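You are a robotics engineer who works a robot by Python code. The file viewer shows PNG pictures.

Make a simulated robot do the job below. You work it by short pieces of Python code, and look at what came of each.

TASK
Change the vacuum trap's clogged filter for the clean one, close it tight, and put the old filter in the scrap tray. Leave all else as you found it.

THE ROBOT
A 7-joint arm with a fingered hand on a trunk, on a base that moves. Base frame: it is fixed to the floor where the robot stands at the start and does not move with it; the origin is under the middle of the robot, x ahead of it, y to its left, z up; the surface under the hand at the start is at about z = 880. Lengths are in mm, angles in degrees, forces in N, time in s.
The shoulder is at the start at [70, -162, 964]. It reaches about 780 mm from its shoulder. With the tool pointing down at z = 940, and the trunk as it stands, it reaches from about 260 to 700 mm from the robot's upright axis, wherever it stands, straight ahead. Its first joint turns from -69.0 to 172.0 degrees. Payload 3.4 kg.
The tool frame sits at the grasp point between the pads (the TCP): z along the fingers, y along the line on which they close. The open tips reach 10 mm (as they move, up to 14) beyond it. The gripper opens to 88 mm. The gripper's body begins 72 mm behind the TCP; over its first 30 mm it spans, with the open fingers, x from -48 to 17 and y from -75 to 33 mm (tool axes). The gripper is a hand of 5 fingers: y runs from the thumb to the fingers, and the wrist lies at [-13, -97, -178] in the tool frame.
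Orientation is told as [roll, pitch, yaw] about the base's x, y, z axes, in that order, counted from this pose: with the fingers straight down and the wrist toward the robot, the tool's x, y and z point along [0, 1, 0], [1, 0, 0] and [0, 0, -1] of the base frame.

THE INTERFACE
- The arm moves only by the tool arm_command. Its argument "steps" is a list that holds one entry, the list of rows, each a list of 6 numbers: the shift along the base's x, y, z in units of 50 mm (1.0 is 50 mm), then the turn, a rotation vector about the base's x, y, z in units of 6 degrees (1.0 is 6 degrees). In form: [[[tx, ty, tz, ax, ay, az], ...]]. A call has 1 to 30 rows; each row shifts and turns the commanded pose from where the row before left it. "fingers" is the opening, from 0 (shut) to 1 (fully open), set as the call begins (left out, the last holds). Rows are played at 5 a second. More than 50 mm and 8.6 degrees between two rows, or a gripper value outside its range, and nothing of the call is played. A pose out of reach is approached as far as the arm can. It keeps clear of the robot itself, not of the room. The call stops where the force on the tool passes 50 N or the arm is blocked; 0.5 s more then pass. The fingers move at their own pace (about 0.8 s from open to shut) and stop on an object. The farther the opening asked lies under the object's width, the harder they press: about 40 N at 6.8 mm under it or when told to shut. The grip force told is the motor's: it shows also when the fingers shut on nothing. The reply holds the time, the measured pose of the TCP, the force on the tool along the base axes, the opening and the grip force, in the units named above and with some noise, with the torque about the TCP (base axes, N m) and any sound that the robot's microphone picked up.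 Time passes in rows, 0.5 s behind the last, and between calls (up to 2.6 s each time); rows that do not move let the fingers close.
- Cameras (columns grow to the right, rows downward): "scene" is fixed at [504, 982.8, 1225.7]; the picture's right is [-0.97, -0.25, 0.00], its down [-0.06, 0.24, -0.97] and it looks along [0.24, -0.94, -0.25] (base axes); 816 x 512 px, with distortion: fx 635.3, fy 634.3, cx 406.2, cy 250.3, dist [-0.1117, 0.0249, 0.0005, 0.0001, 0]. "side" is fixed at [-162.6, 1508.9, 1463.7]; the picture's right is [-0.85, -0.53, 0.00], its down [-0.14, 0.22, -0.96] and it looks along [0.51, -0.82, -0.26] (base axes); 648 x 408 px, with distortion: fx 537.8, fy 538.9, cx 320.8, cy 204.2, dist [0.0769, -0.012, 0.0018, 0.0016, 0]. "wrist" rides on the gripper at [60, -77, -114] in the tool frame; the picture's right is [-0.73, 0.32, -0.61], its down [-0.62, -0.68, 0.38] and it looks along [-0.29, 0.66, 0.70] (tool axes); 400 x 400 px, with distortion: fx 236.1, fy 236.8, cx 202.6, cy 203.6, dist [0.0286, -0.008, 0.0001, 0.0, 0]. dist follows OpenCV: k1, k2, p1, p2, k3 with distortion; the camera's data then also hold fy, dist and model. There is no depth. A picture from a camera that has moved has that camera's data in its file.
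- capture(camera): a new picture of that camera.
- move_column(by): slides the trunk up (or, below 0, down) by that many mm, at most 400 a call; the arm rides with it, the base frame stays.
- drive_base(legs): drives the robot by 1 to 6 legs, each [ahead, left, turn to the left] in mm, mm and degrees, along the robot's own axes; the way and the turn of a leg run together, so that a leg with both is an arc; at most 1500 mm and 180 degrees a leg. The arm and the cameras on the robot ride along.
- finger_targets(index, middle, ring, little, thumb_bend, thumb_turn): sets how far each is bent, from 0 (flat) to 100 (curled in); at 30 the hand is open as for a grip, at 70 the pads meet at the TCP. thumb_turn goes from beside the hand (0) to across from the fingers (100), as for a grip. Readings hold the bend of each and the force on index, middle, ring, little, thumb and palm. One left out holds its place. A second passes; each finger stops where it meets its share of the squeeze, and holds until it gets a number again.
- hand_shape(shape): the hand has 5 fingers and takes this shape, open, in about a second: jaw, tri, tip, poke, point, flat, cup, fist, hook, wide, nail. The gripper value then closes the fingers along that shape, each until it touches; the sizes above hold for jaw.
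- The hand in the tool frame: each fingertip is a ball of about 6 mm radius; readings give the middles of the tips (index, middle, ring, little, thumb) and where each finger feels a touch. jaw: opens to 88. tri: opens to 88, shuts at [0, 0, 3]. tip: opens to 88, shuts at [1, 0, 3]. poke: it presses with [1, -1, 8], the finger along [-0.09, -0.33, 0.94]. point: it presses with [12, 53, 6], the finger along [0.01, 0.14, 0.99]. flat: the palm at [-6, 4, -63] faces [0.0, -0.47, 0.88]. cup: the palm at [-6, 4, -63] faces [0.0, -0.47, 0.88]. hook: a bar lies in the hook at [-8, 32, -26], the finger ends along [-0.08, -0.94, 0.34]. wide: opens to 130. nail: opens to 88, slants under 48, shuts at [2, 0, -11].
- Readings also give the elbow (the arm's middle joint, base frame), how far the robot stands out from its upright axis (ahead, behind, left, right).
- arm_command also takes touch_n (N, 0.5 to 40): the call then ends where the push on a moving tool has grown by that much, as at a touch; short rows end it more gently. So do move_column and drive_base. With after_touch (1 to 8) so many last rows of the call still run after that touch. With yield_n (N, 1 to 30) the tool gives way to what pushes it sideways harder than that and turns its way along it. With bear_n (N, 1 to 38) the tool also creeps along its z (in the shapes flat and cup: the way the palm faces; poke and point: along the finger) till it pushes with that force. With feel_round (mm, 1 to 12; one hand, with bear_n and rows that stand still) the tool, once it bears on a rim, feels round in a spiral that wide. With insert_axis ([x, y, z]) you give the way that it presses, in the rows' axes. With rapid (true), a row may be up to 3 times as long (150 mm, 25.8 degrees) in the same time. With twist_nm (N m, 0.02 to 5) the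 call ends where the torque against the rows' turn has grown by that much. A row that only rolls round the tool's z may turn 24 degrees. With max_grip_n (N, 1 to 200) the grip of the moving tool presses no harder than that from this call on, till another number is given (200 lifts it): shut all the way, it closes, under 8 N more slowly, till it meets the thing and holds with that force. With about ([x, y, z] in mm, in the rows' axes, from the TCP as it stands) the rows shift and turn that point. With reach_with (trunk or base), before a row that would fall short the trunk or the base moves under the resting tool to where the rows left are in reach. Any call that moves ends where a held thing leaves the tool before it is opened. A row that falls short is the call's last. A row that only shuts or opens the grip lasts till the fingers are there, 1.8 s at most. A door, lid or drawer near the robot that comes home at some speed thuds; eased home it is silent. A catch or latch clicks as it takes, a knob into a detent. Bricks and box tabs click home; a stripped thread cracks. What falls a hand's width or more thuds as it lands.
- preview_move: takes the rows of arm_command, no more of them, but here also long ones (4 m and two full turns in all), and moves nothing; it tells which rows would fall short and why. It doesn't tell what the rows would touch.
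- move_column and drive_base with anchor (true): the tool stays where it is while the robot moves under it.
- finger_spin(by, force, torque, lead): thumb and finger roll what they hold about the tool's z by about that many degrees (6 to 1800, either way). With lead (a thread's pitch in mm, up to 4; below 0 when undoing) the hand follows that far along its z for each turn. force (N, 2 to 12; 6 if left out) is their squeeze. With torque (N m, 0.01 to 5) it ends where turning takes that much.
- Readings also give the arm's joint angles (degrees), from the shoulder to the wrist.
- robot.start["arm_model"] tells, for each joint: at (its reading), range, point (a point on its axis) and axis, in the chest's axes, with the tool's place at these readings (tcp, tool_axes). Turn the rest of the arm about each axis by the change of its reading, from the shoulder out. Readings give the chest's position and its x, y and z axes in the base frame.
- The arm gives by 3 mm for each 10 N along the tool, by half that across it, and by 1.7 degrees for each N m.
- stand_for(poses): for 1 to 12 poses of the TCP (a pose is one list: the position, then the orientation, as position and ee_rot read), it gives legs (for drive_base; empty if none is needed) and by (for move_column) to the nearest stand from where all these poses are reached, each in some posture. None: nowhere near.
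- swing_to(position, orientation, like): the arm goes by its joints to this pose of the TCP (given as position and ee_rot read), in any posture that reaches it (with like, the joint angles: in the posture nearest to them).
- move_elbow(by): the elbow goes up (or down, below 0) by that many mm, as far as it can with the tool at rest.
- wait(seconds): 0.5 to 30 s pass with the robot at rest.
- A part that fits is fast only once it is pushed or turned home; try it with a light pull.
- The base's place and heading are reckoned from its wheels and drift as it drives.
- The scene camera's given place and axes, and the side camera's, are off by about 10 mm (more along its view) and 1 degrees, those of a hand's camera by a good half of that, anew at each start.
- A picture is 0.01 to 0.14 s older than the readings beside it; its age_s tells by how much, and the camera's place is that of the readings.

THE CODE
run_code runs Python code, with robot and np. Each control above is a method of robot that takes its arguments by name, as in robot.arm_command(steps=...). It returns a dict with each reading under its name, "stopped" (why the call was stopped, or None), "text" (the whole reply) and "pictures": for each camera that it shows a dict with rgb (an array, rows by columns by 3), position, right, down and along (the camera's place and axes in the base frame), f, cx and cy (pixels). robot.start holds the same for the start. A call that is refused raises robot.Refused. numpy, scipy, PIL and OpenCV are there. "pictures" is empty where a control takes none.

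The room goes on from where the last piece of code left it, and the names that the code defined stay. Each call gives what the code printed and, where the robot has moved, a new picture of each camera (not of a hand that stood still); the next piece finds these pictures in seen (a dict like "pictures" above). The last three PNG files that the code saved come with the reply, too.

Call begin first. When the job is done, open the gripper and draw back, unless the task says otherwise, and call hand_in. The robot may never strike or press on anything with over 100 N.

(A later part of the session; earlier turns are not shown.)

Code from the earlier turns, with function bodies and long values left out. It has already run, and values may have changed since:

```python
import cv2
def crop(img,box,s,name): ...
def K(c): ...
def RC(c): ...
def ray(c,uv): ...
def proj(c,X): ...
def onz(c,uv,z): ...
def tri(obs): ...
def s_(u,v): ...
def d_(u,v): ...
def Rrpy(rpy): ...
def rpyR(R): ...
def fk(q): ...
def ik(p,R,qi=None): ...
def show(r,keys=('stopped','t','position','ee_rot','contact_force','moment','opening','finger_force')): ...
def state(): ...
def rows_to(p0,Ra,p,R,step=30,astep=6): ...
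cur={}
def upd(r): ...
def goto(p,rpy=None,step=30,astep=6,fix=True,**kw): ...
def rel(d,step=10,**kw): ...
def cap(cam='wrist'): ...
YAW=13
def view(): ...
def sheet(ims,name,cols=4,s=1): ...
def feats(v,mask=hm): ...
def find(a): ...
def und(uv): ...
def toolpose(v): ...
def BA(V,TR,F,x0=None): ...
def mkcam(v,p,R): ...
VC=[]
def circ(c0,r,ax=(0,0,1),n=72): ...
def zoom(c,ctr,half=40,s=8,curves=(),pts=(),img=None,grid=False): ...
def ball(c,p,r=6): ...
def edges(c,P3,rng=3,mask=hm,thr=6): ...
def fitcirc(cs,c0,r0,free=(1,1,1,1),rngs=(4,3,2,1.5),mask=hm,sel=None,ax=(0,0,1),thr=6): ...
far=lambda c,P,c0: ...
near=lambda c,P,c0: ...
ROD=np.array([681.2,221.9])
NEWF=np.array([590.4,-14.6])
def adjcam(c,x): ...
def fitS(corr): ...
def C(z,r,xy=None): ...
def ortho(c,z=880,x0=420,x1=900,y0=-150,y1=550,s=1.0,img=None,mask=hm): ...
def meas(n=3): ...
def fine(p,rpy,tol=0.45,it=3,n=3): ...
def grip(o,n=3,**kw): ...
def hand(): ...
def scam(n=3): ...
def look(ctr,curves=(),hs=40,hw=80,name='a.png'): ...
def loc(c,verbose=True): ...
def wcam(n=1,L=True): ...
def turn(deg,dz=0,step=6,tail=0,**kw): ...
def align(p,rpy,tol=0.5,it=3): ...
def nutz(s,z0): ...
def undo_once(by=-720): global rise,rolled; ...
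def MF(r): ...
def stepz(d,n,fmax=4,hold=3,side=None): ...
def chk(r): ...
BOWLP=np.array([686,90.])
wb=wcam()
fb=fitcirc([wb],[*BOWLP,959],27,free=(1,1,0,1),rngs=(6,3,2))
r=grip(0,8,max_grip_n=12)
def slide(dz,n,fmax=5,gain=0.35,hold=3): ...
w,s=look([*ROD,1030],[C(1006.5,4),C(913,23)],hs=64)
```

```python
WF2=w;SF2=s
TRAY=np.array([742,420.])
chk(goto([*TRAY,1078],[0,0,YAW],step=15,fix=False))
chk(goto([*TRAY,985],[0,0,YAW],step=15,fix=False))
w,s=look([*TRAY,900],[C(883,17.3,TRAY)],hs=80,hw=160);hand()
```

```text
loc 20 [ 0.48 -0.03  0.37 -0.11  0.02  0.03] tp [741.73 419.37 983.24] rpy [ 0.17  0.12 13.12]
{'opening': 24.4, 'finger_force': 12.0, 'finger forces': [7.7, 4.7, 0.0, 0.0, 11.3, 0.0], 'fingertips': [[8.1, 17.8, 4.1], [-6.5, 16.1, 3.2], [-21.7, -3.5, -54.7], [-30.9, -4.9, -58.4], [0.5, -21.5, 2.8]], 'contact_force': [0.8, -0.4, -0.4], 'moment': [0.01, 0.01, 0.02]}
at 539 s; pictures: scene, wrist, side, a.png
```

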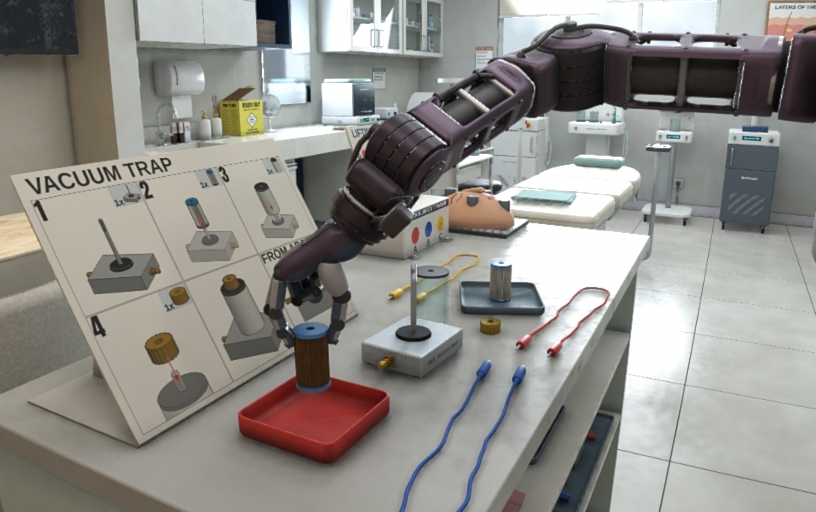

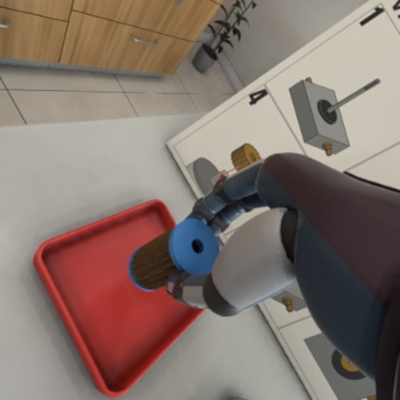

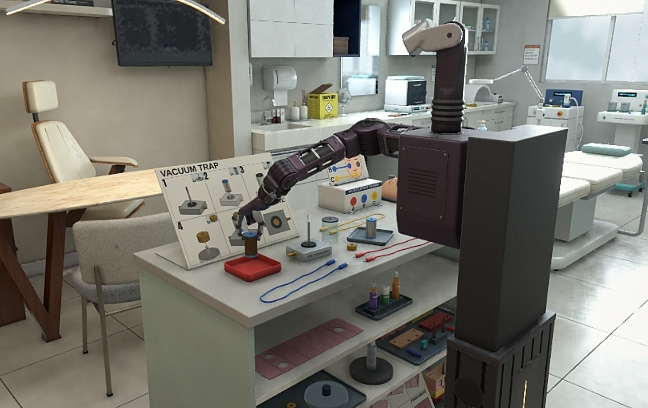

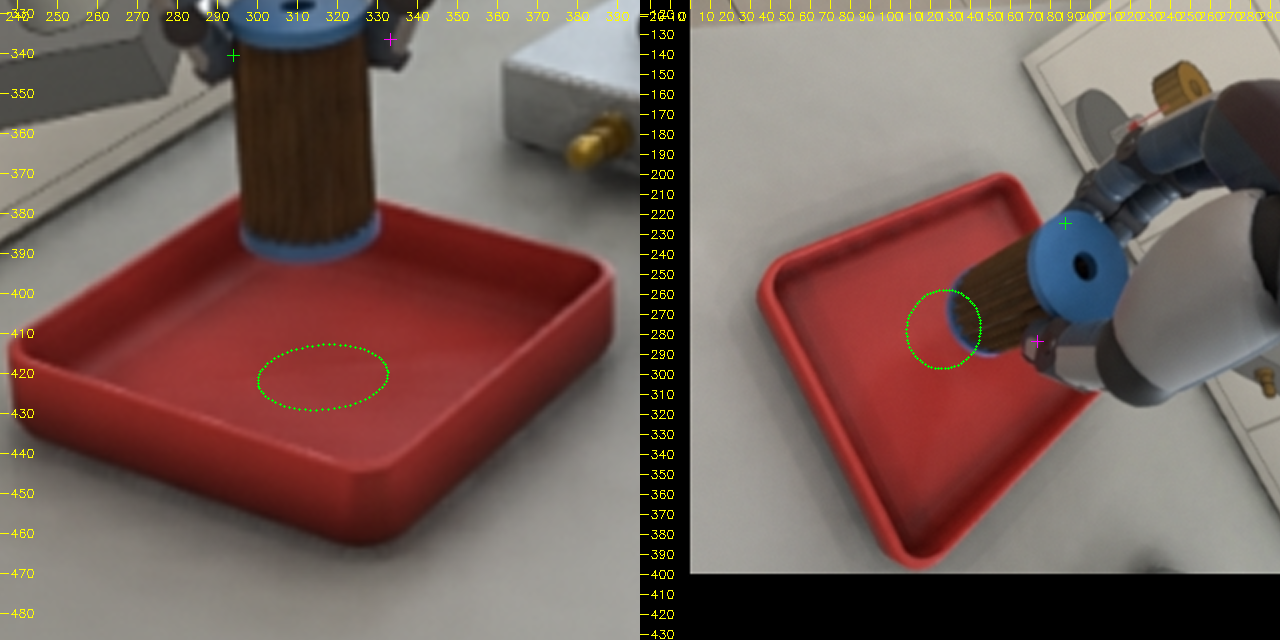

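```python
chk(rel([0,0,-33],step=5,touch_n=3))
r=rel([0,0,-18],step=1,touch_n=2);show(r)
assert r['stopped'] and 'force' in r['stopped']
grip(56/88,5);hand()
chk(rel([0,0,40],step=6,touch_n=4))
chk(goto([*TRAY,1060],[0,0,YAW],fix=False))
chk(goto([610,230,1070],[0,0,YAW],fix=False))
chk(goto([*NEWF,1050],[0,0,YAW],fix=False))
chk(goto([*NEWF,990],[0,0,YAW],fix=False,step=15))
w,s=look([*NEWF,945],[C(949,17.3,NEWF),C(885,17.3,NEWF)],hs=64);hand()
print(fitcirc([w],[*NEWF,949],17.3,free=(1,1,0,1)),fitcirc([w],[*NEWF,949],4.4,free=(1,1,0,1)))
```

```text
{'stopped': "stopped in row 17: the force on the tool changed by as much as was asked; the commanded pose now lies on the row's line, as far along as the tool got", 't': 545.0, 'position': [741.9, 419.0, 936.0], 'ee_rot': [0.3, 0.1, 13.1], 'contact_force': [-1.0, -0.2, 1.7], 'moment': [0.02, 0.01, 0.01], 'opening': 25.2, 'finger_force': 11.8}
{'opening': 56.5, 'finger_force': 0.1, 'finger forces': [0.0, 0.0, 0.1, 0.0, 0.0, 0.0], 'fingertips': [[7.0, 34.3, 4.1], [-6.4, 34.5, 2.6], [-20.7, -6.2, -47.1], [-30.8, -6.7, -51.9], [-0.1, -35.5, 3.3]], 'contact_force': [-0.1, -0.3, -0.4], 'moment': [0.01, -0.01, -0.01]}
loc 23 [-0.38  1.3   0.36  0.09 -0.02  0.09] tp [590.59 -15.77 991.75] rpy [ 0.13  0.39 12.73]
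{'opening': 56.5, 'finger_force': 0.2, 'finger forces': [0.1, 0.1, 0.1, 0.0, 0.0, 0.0], 'fingertips': [[7.0, 34.3, 4.1], [-6.4, 34.5, 2.6], [-20.7, -6.2, -47.1], [-30.8, -6.7, -51.9], [-0.1, -35.5, 3.3]], 'contact_force': [0.4, 0.4, 0.0], 'moment': [0.02, 0.0, -0.02]}
(array([589.05, -14.1 , 949.  ,  17.71]), 0.25, 69) (array([589.78, -14.47, 949.  ,   4.27]), 0.04, 72)
at 557 s; pictures: scene, wrist, side, a.png
```

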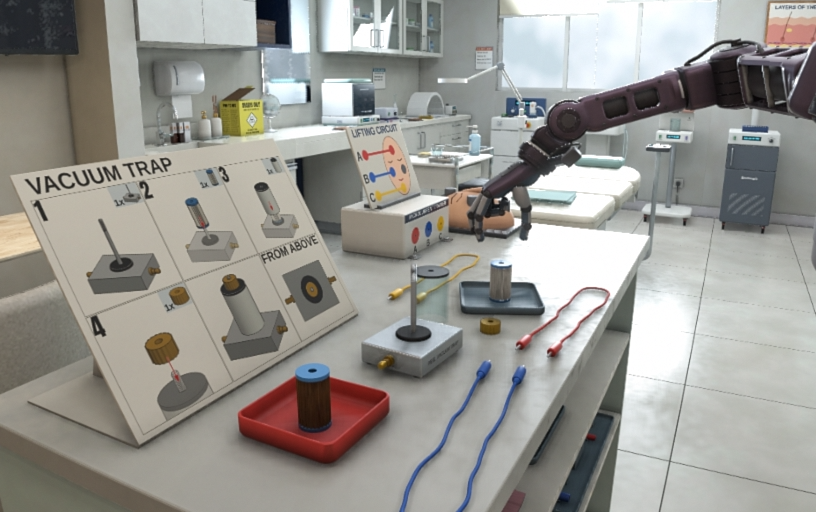

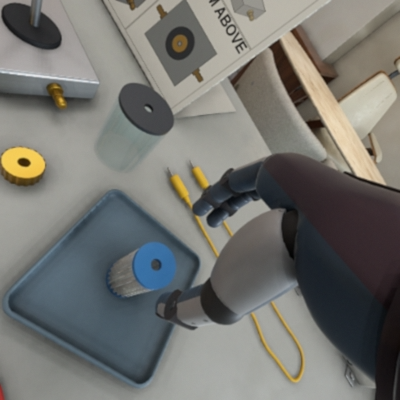

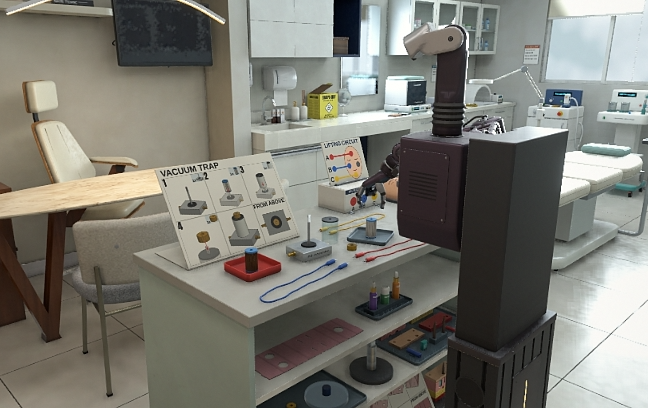

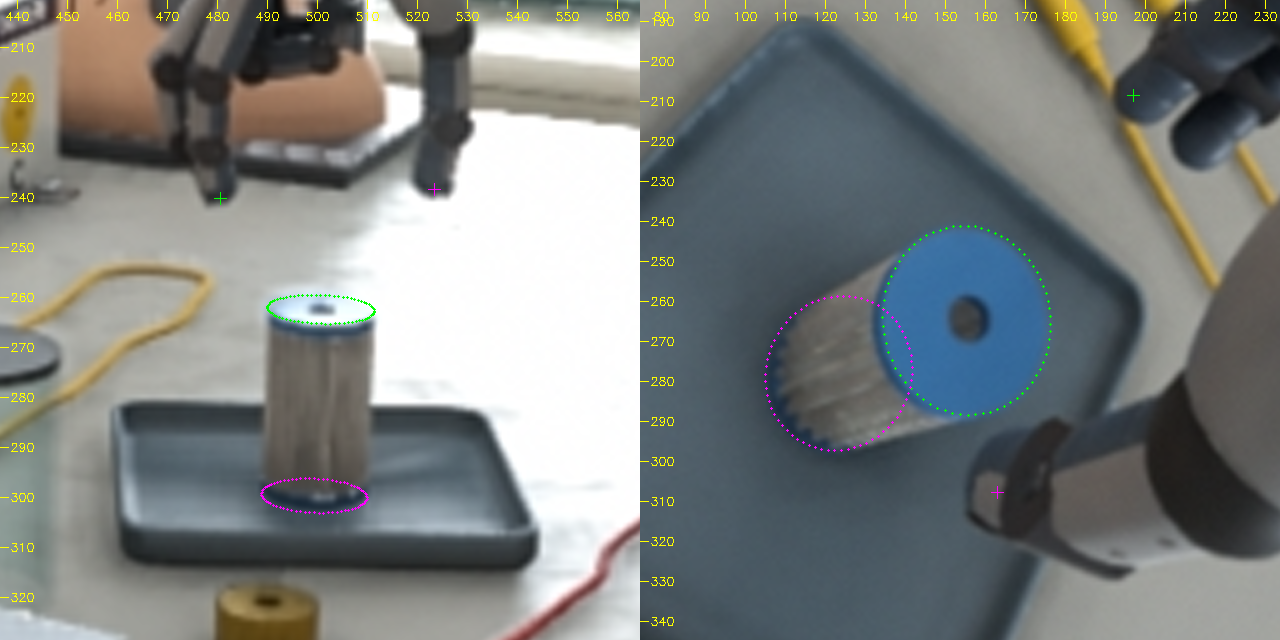

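```python
wa=w
chk(goto([*NEWF,960],[0,0,YAW],fix=False,step=8));wb_=wcam()
fh=fitcirc([wa,wb_]+VC[9:],[*NEWF,948],4.3,rngs=(3,2,1.5));print(fh)
print(fitcirc([wb_],[*NEWF,949],4.3,free=(1,1,0,1)),fitcirc([wb_],[*NEWF,947],4.3,free=(1,1,0,1)))
NEWF=fh[0][:2]
chk(rel(np.array([*NEWF,fh[0][2]-9])-wb_['tp'],step=4,touch_n=3))
w,s=look([*NEWF,940],[C(fh[0][2],17.3,NEWF),C(fh[0][2],4.3,NEWF),C(fh[0][2]-64,17.3,NEWF)],hs=64);hand()
```

```text
loc: few 5
(array([590.45, -14.49, 948.33,   4.3 ]), 0.25, 262)
(array([590.08, -14.22, 949.  ,   4.26]), 0.0, 72) (array([591.36, -14.81, 947.  ,   4.32]), 0.01, 72)
loc: few 3
{'opening': 56.5, 'finger_force': 0.1, 'finger forces': [0.0, 0.0, 0.1, 0.1, 0.1, 0.0], 'fingertips': [[7.0, 34.3, 4.1], [-6.4, 34.5, 2.6], [-20.7, -6.2, -47.1], [-30.8, -6.7, -51.9], [-0.1, -35.5, 3.3]], 'contact_force': [0.3, -0.1, 0.0], 'moment': [-0.01, -0.03, 0.0]}
at 561 s; pictures: scene, wrist, side, a.png
```

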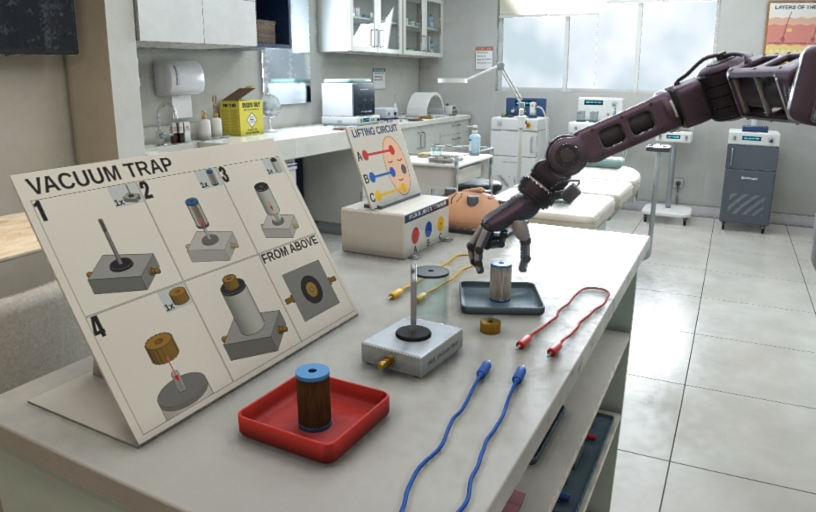

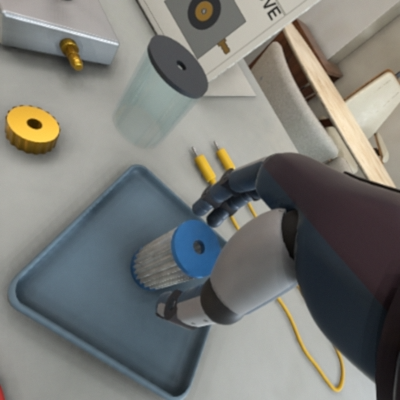

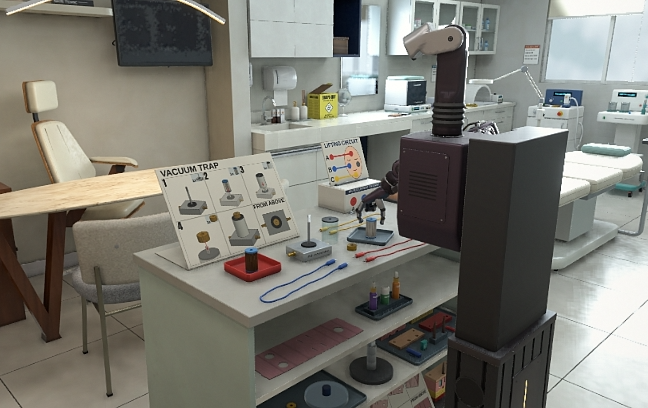

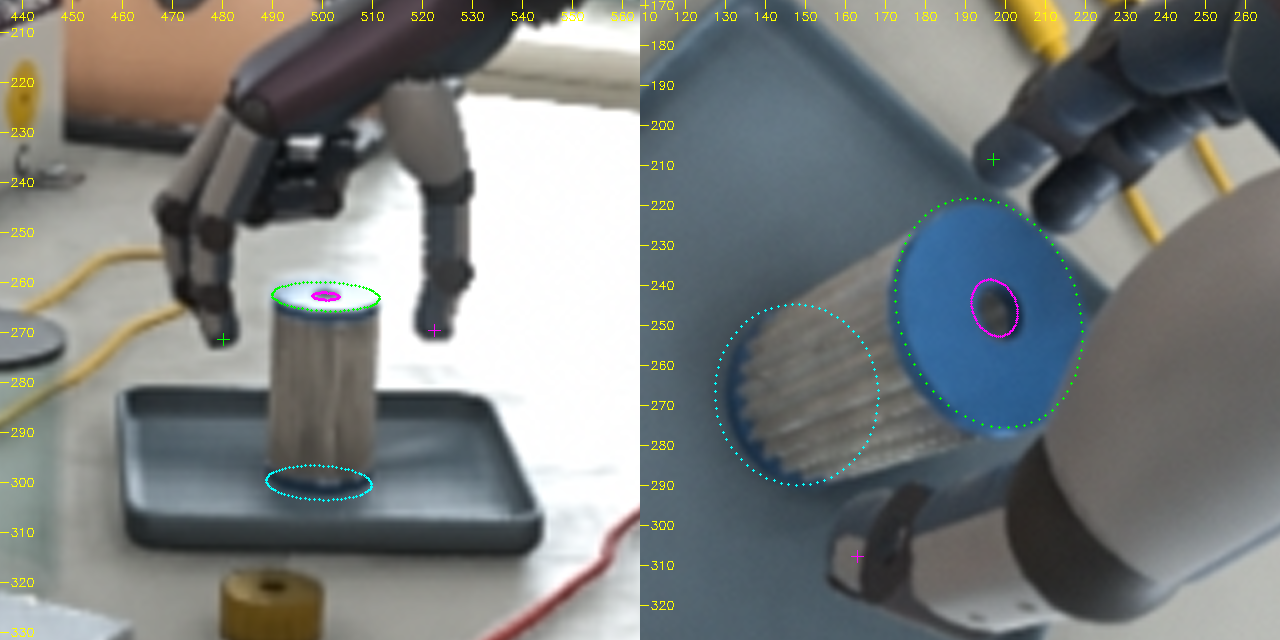

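```python
rel([0.6,0.0,-0.5])
r=grip(0,8,max_grip_n=5);hand()
r=grip(0,5,max_grip_n=12);hand()
chk(rel([0,0,12],step=3));hand()
chk(rel([0,0,40],step=8))
chk(goto([*NEWF,1080],[0,0,YAW],fix=False,step=15))
chk(goto([*ROD,1080],[0,0,YAW],fix=False,step=15))
w=align([681.6,220.8,1077.5],[0,0,YAW],it=1)
w,s=look([*ROD,1030],[C(1006.5,4),C(913,23)],hs=64);hand()
sheet([zoom(x,(413,232),40,8,grid=True) for x in (SF2,s)]+[zoom(x,(172,255),53,6,grid=True)[:636,:636].repeat(1,0) if 0 else cv2.resize(zoom(x,(172,255),53,6,grid=True),(640,640)) for x in (WF2,w)],'b.png',2)
```

```text
{'opening': 27.0, 'finger_force': 5.2, 'finger forces': [2.4, 2.7, 0.0, 0.0, 5.2, 0.1], 'fingertips': [[8.0, 17.8, 3.0], [-7.7, 17.5, 3.0], [-20.8, -5.2, -53.2], [-31.1, -6.4, -57.8], [0.7, -23.3, 3.6]], 'contact_force': [0.4, 0.4, -0.3], 'moment': [0.0, -0.02, -0.02]}
{'opening': 25.8, 'finger_force': 11.6, 'finger forces': [6.3, 6.3, 0.1, 0.0, 12.3, 0.1], 'fingertips': [[7.8, 17.4, 2.8], [-7.7, 17.5, 3.0], [-21.1, -4.9, -54.2], [-30.3, -4.8, -59.2], [0.4, -21.6, 2.3]], 'contact_force': [0.8, 0.4, -0.6], 'moment': [0.0, -0.04, 0.02]}
{'opening': 25.2, 'finger_force': 11.8, 'finger forces': [6.0, 6.9, 0.1, 0.0, 12.5, 0.1], 'fingertips': [[7.8, 17.4, 2.8], [-7.7, 17.5, 3.0], [-20.3, -4.1, -55.1], [-30.3, -4.8, -59.2], [-0.4, -22.7, 2.9]], 'contact_force': [-0.4, -0.5, -0.4], 'moment': [0.0, 0.0, 0.03]}
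loc 266 [ 0.62 -0.74  0.03 -0.15  0.01 -0.04] tp [ 681.79  221.46 1079.84] rpy [ 0.13 -0.09 12.64]
loc 242 [-0.63 -0.55  0.07 -0.06 -0.07 -0.05] tp [ 681.84  221.   1077.83] rpy [-0.27 -0.02 13.17]
loc 240 [-0.73 -0.43 -0.03 -0.08 -0.04 -0.07] tp [ 681.75  221.07 1077.79] rpy [-0.28 -0.04 13.14]
{'opening': 24.9, 'finger_force': 12.1, 'finger forces': [6.7, 7.4, 0.0, 0.1, 12.9, 0.1], 'fingertips': [[7.0, 17.6, 4.0], [-5.6, 18.1, 2.8], [-20.3, -4.1, -55.1], [-30.3, -4.8, -59.2], [1.3, -21.9, 1.9]], 'contact_force': [0.3, 0.0, -0.7], 'moment': [0.0, 0.01, -0.01]}
at 576 s; pictures: scene, wrist, side, a.png, b.png
```

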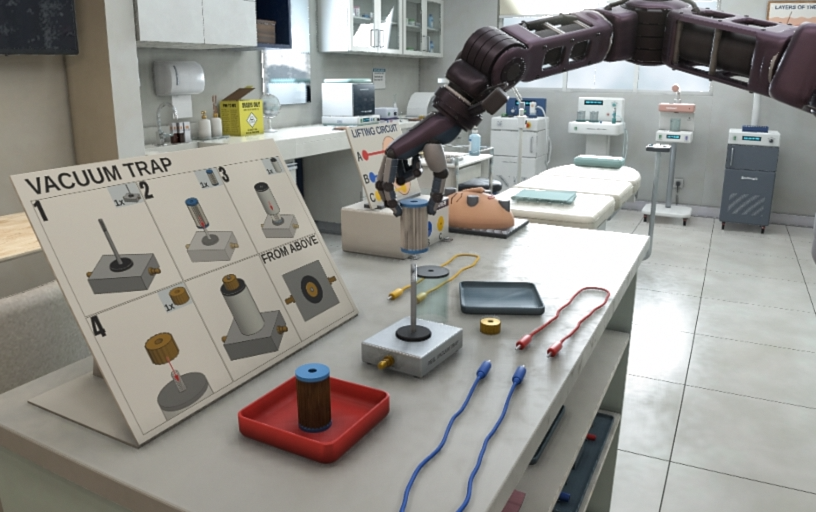

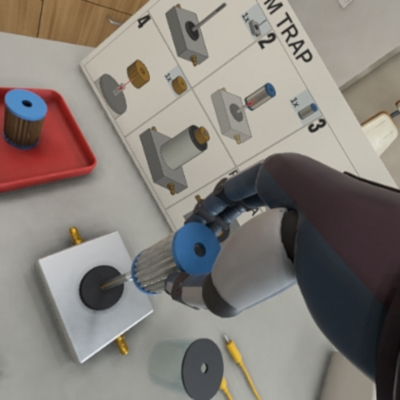

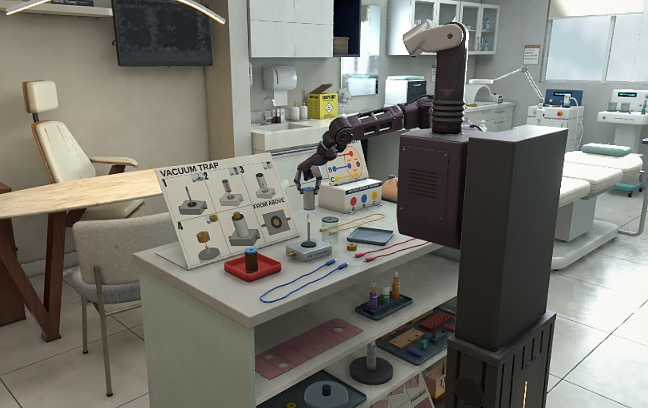

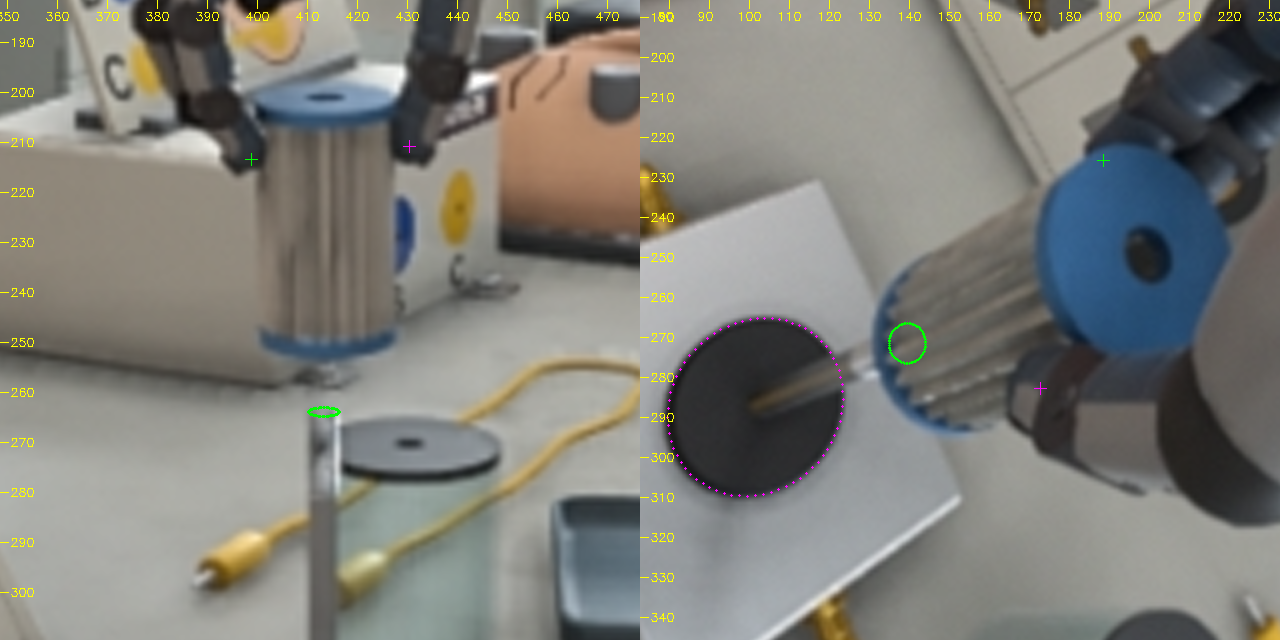

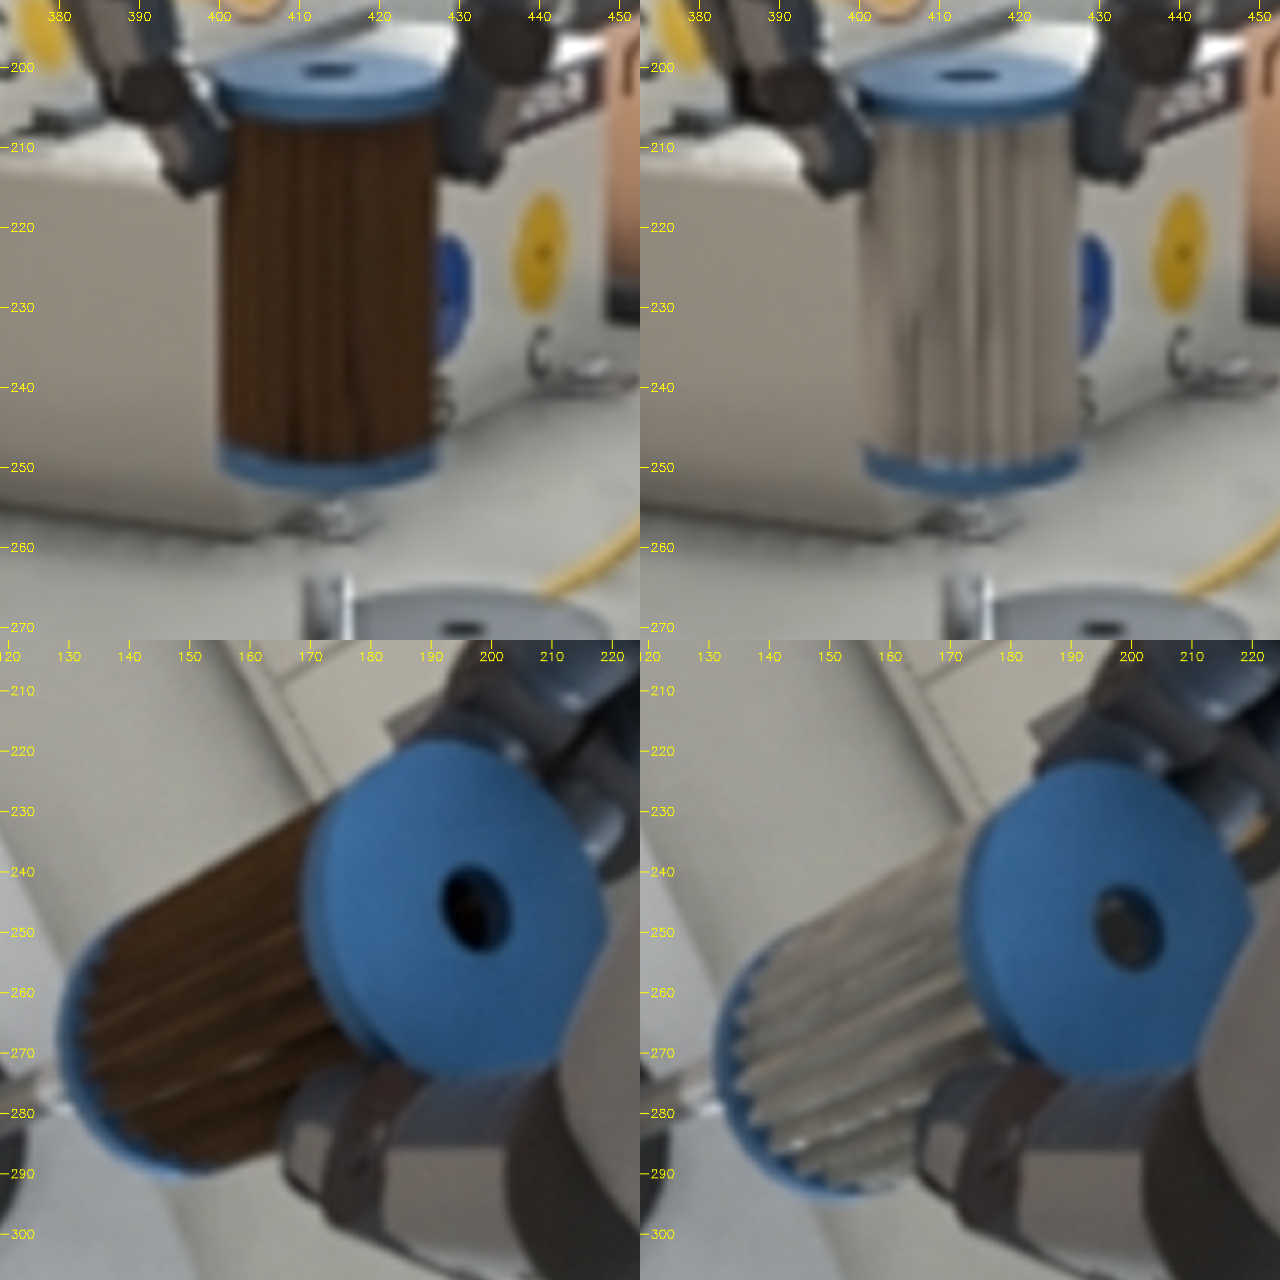

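```python
def nearsel(k=0.35):
    def f(c,P,c0):
        d=(c0-c['position'])[:2];d/=np.linalg.norm(d);q=(P-c0)[:,:2];return (q@d)/np.linalg.norm(q,axis=1)<-k
    return f
def filt(w,s,z=None):
    z=w['tp'][2]+9 if z is None else z
    top=fitcirc([w,s],[*w['tp'][:2],z],4.3,free=(1,1,1,0),mask=None,rngs=(4,3,2,1.5))
    bot=fitcirc([w,s],[*top[0][:2],top[0][2]-64],17.5,free=(1,1,1,0),mask=None,rngs=(2.5,2,1.5,1),sel=nearsel(0.15))
    print('top',top,'bot',bot);return top[0],bot[0]
ims=[]
for ww,ss in ((WF2,SF2),(w,s)):
    t0,b0=filt(ww,ss);cv=[circ(t0[:3],t0[3],n=24),circ(b0[:3],b0[3]),circ(t0[:3],17.5)]
    ims+=[zoom(ss,(413,232),40,8,cv),zoom(ww,(172,255),64,5,cv)]
sheet(ims,'a.png',2)
print(fitcirc([w],[*ROD,913],23,free=(1,1,0,1)),fitcirc([WF2],[*ROD,913],23,free=(1,1,0,1)))
```

```text
top (array([ 682.51,  221.62, 1085.66,    4.3 ]), 0.22, 141) bot (array([ 680.94,  221.23, 1025.75,   17.5 ]), 0.14, 53)
top (array([ 680.77,  220.59, 1087.82,    4.3 ]), 0.23, 134) bot (array([ 681.43,  218.48, 1024.56,   17.5 ]), 0.24, 58)
(array([681.  , 222.07, 913.  ,  23.45]), 0.07, 69) (array([680.97, 222.12, 913.  ,  23.41]), 0.03, 69)
at 576 s; pictures: a.png
```

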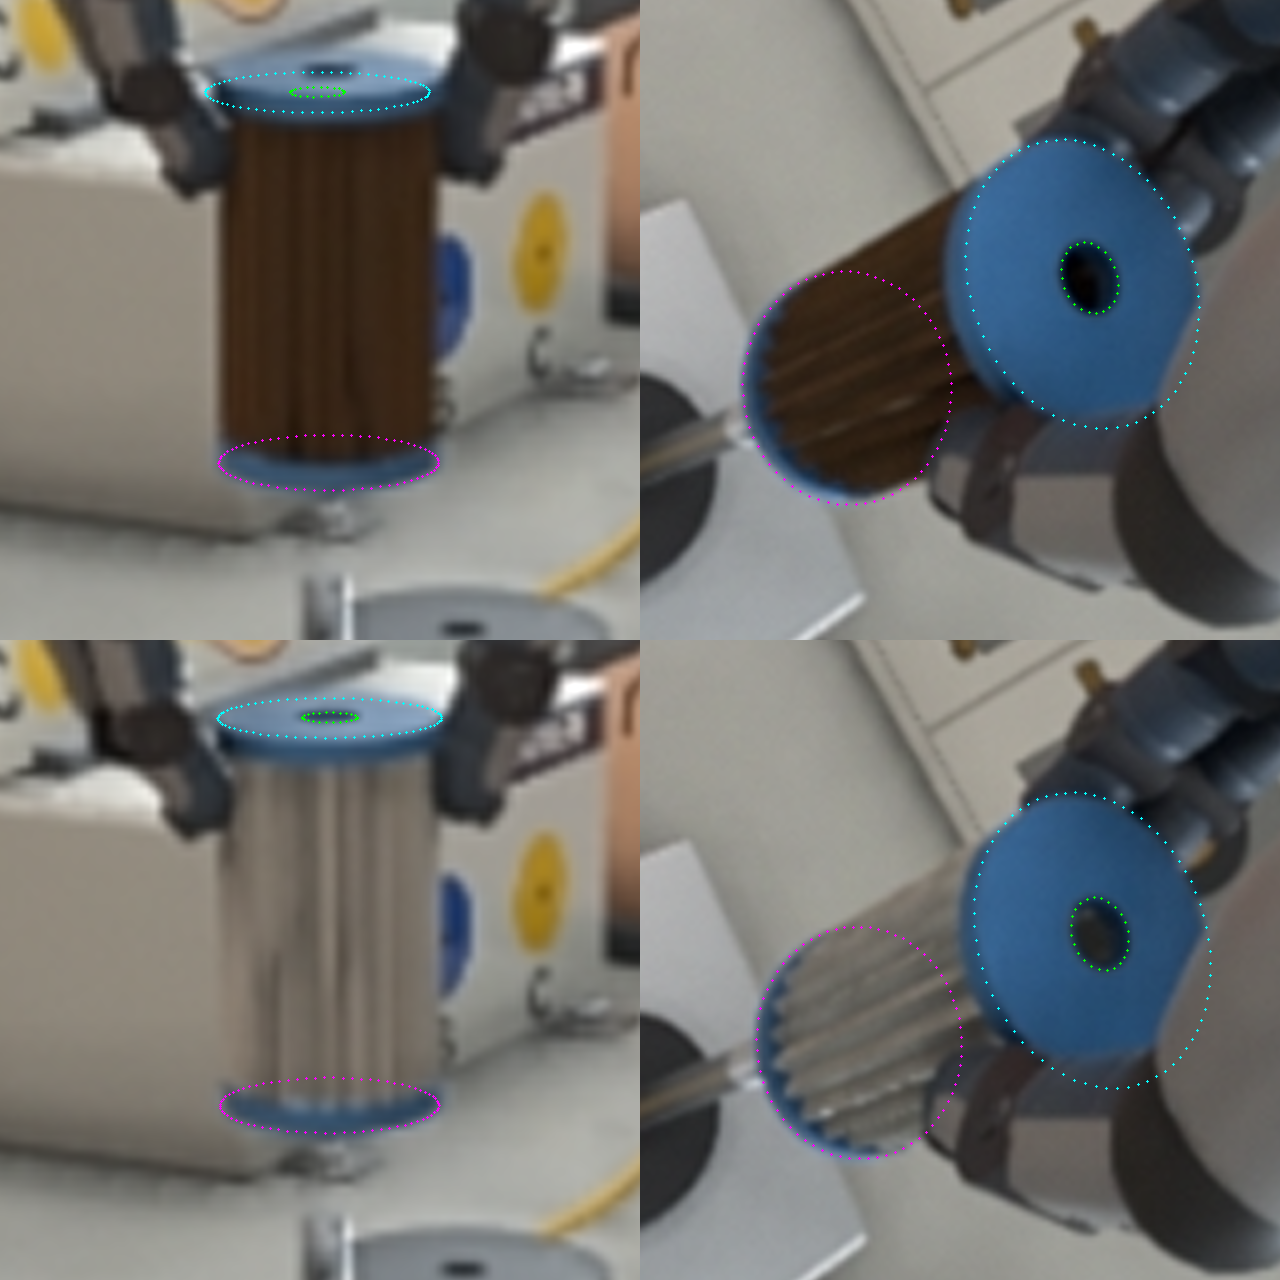

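```python
def mv(d,rv=(0,0,0),n=1,tail=1,**kw):
    return upd(robot.arm_command(steps=[[list(map(float,np.r_[np.array(d)/50/n,np.array(rv)/6/n]))]*n+[[0]*6]*tail],**kw))
chk(mv([-0.2,1.7,-13],[1.5,0.3,0],n=4))
def fshow(w,s):
    t0,b0=filt(w,s,w['tp'][2]+10.2);cv=[circ(t0[:3],t0[3],n=24),circ(b0[:3],b0[3]),circ(t0[:3],17.5),C(1006.5,4)[::4]]
    sheet([zoom(s,proj(s,(t0[:3]+b0[:3])/2-[0,0,5])[0],40,8,cv),zoom(w,(172,255),64,5,cv)],'a.png',2);return t0,b0
w=wcam();s=scam();t0,b0=fshow(w,s)
```

```text
loc 240 [ 0.18 -0.25 -1.01 -0.05  0.02  0.03] tp [ 680.98  223.43 1064.19] rpy [ 1.43  0.1  13.16]
top (array([ 678.35,  222.72, 1076.48,    4.3 ]), 0.25, 119) bot (array([ 680.36,  223.18, 1011.4 ,   17.5 ]), 0.15, 61)
at 577 s; pictures: scene, wrist, side, a.png
```

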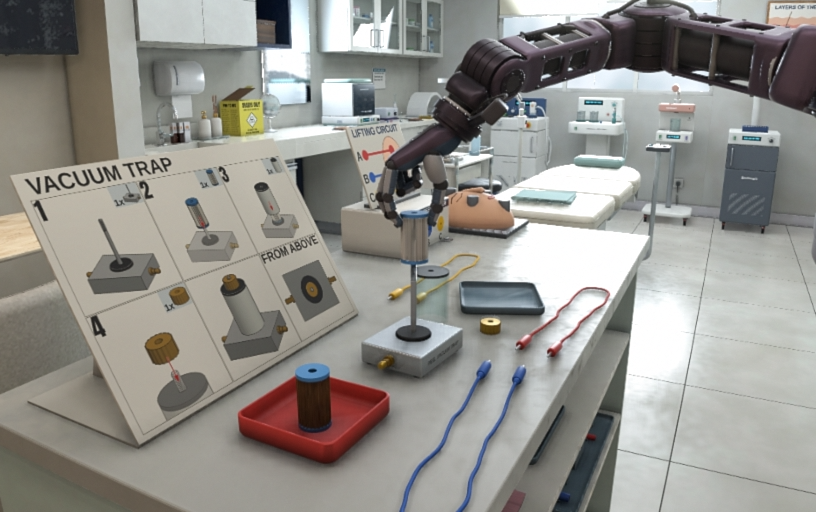

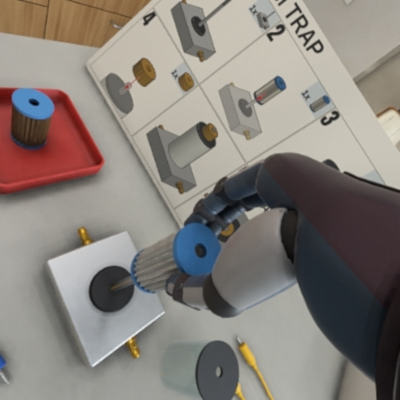

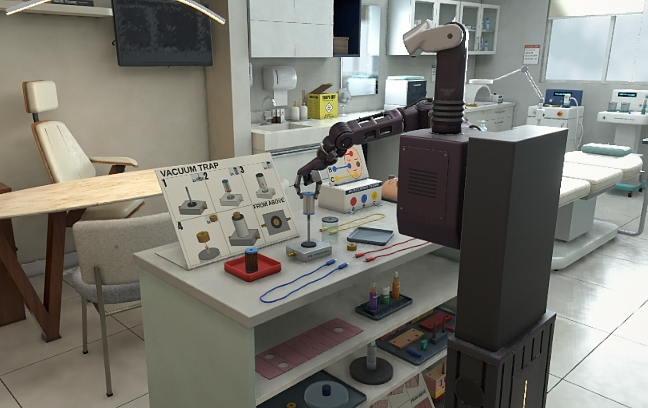

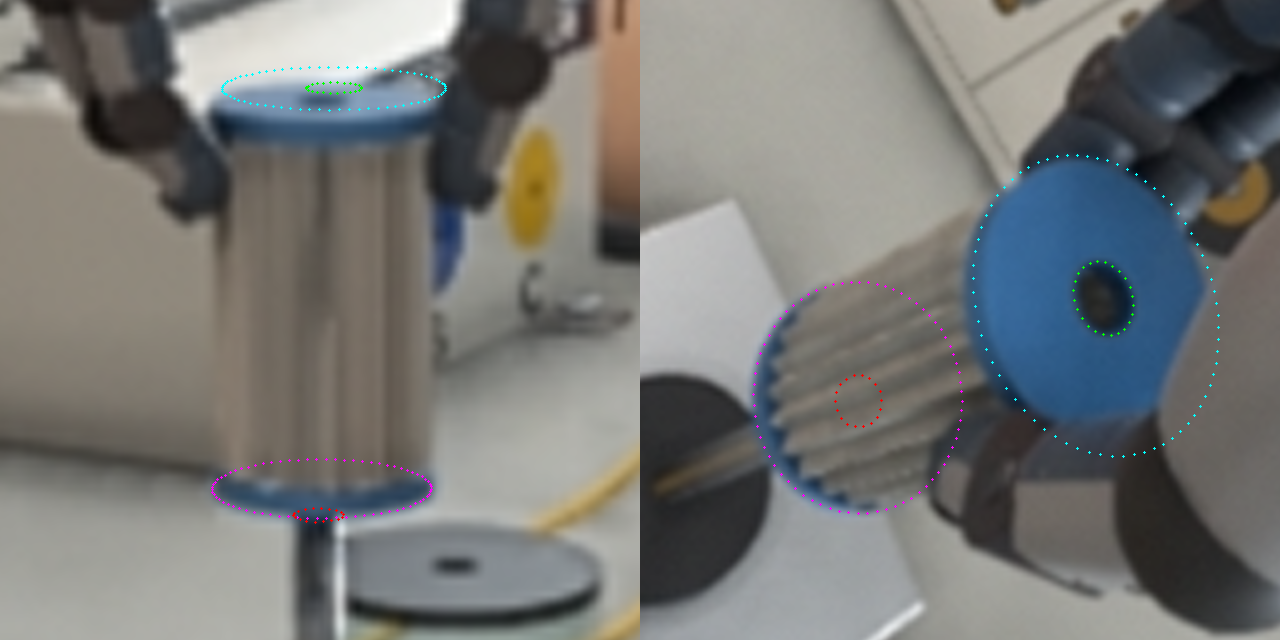

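```python
chk(mv([0.7,-1.2,-2],n=1))
w=wcam();s=scam();t0,b0=fshow(w,s)
e=np.array([681.1,221.9])-b0[:2];print(e)
if np.abs(e).max()>0.5: chk(mv([*np.clip(e,-1.5,1.5),0]))
r=rel([0,0,-10],step=0.7,touch_n=1.8);show(r)
w=wcam();s=scam();t0,b0=fshow(w,s);print(cur['F'])
```

```text
loc 246 [-0.58  0.58 -0.13 -0.05  0.02 -0.01] tp [ 681.68  222.17 1062.29] rpy [ 1.42  0.08 13.16]
top (array([ 680.07,  221.14, 1073.13,    4.3 ]), 0.23, 143) bot (array([ 681.08,  221.74, 1009.74,   17.5 ]), 0.16, 59)
[0.02 0.16]
{'stopped': None, 't': 581.7, 'position': [681.2, 221.2, 1054.1], 'ee_rot': [1.5, 0.0, 13.2], 'contact_force': [-0.2, -0.4, -0.3], 'moment': [0.0, -0.03, -0.03], 'opening': 25.9, 'finger_force': 12.0}
loc 221 [-0.05 -0.09  0.31 -0.06 -0.05 -0.06] tp [ 681.8   220.9  1053.25] rpy [ 1.43  0.04 13.15]
top (array([ 683.02,  218.42, 1060.24,    4.3 ]), 0.24, 143) bot (array([684.87, 218.89, 994.88,  17.5 ]), 0.21, 30)
[ 0.1  0.4 -0.7]
at 582 s; pictures: scene, wrist, side, a.png
```

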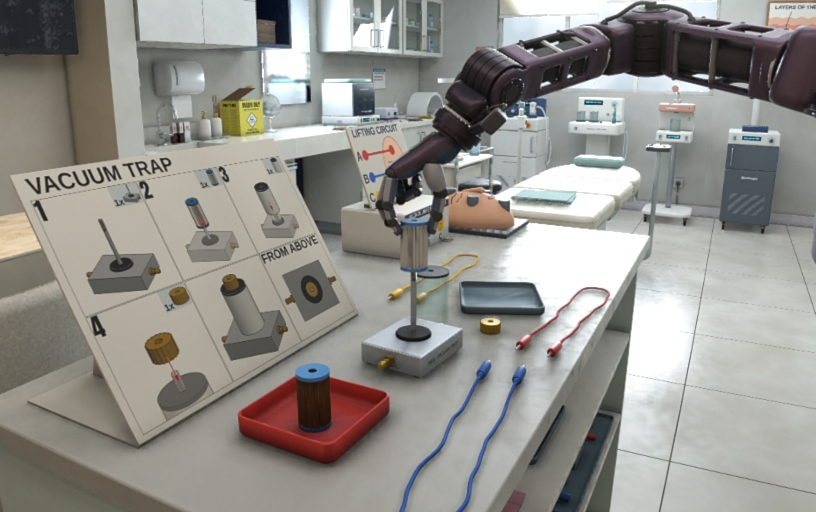

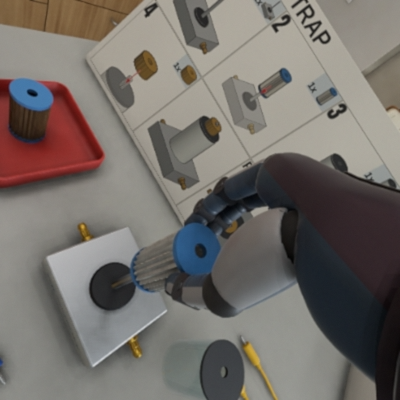

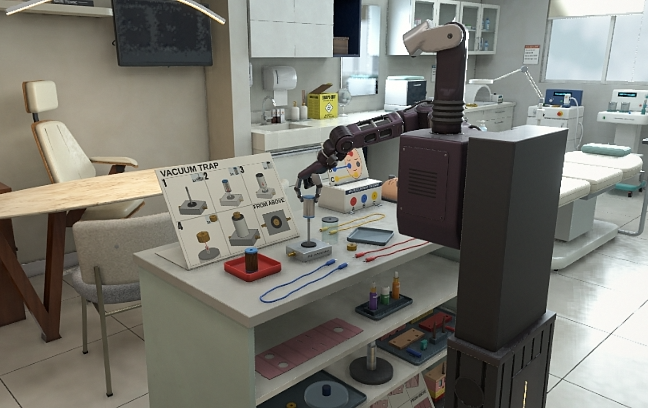

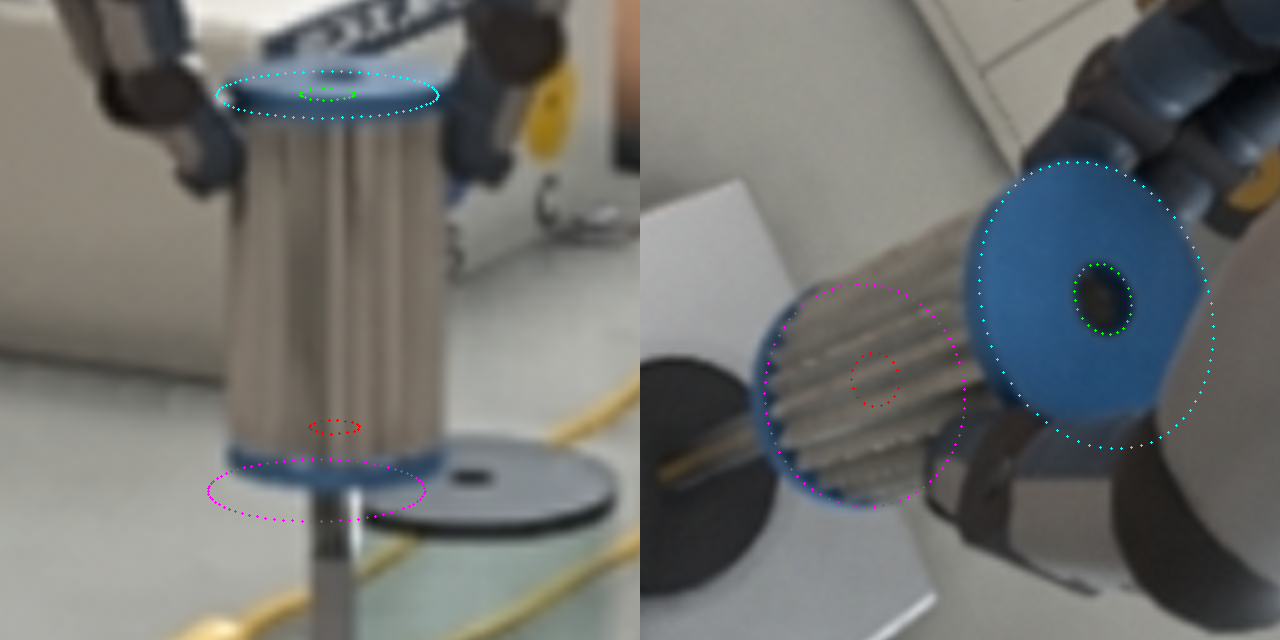

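```python
chk(mv([0,0.6,0]))
ok=slide(-4,20,fmax=3.5)
w,s=look([*ROD,965],[C(1006.5,4),C(977,17.3)],hs=64);hand()
```

```text
0 [681.8, 221.9, 1049.8] [-0.19  0.19 -0.12] [0.0, 0.0, 0.01] 25.9 
1 [682.0, 222.5, 1044.9] [-0.34  0.03  0.1 ] [0.02, 0.0, 0.01] 25.8 
2 [682.5, 222.1, 1040.0] [ 0.1  -0.07 -0.1 ] [0.02, -0.01, -0.02] 25.8 
3 [681.3, 221.9, 1036.9] [-0.14 -0.23 -0.2 ] [0.01, -0.02, 0.03] 25.8 
4 [682.6, 221.8, 1033.2] [-0.15  0.11 -0.33] [-0.02, -0.03, -0.01] 25.8 
5 [681.4, 222.4, 1029.5] [ 0.12  0.11 -0.22] [0.04, 0.0, 0.0] 25.8 
6 [681.4, 221.2, 1024.5] [0.56 0.73 0.19] [0.0, -0.03, 0.0] 25.8 
7 [681.5, 223.6, 1021.6] [ 1.59 -0.05  0.21] [0.0, -0.02, 0.01] 25.8 
8 [681.0, 222.1, 1017.1] [1.14 1.2  0.4 ] [0.01, -0.01, 0.02] 25.9 
9 [682.1, 221.8, 1014.2] [-1.52  1.15  0.54] [0.06, 0.01, 0.02] 25.9 
10 [681.6, 222.2, 1007.8] [ 0.03  0.06 -0.32] [0.02, -0.01, 0.0] 26.2 
11 [682.3, 223.7, 1003.5] [ 0.24  0.18 -0.51] [-0.05, -0.01, 0.0] 26.2 
12 [681.5, 223.0, 1001.6] [ 0.    0.06 -0.15] [0.04, -0.01, -0.03] 26.2 
13 [681.2, 222.4, 997.0] [0.28 0.02 0.03] [-0.01, -0.01, -0.02] 26.2 
14 [681.9, 222.0, 992.7] [0.79 0.35 0.17] [0.02, -0.03, 0.01] 26.2 
15 [680.7, 223.7, 988.1] [-0.07 -0.16 -0.43] [0.0, 0.0, 0.05] 26.2 
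16 [682.4, 223.7, 983.2] [-0.19 -0.26 -0.26] [0.0, 0.01, 0.01] 25.7 
17 [682.2, 223.9, 980.6] [-0.71 -0.19  0.05] [-0.02, -0.05, -0.04] 25.7 
18 [683.1, 223.5, 977.1] [-0.42  0.54 -0.18] [0.03, -0.04, 0.03] 25.7 
19 [682.4, 222.6, 972.9] [-1.19  0.63  0.2 ] [0.0, 0.0, 0.02] 25.7 
loc 131 [-0.2   0.43  0.23 -0.03  0.08 -0.  ] tp [682.1  222.88 972.69] rpy [ 1.47  0.13 13.17]
{'opening': 25.7, 'finger_force': 11.9, 'finger forces': [5.5, 6.4, 0.1, 0.0, 12.3, 0.0], 'fingertips': [[7.1, 17.9, 3.0], [-7.7, 18.1, 3.1], [-20.3, -4.1, -55.1], [-30.3, -4.8, -59.2], [-0.4, -21.7, 2.2]], 'contact_force': [-2.3, 1.2, -0.7], 'moment': [-0.06, 0.02, 0.02]}
at 606 s; pictures: scene, wrist, side, a.png
```

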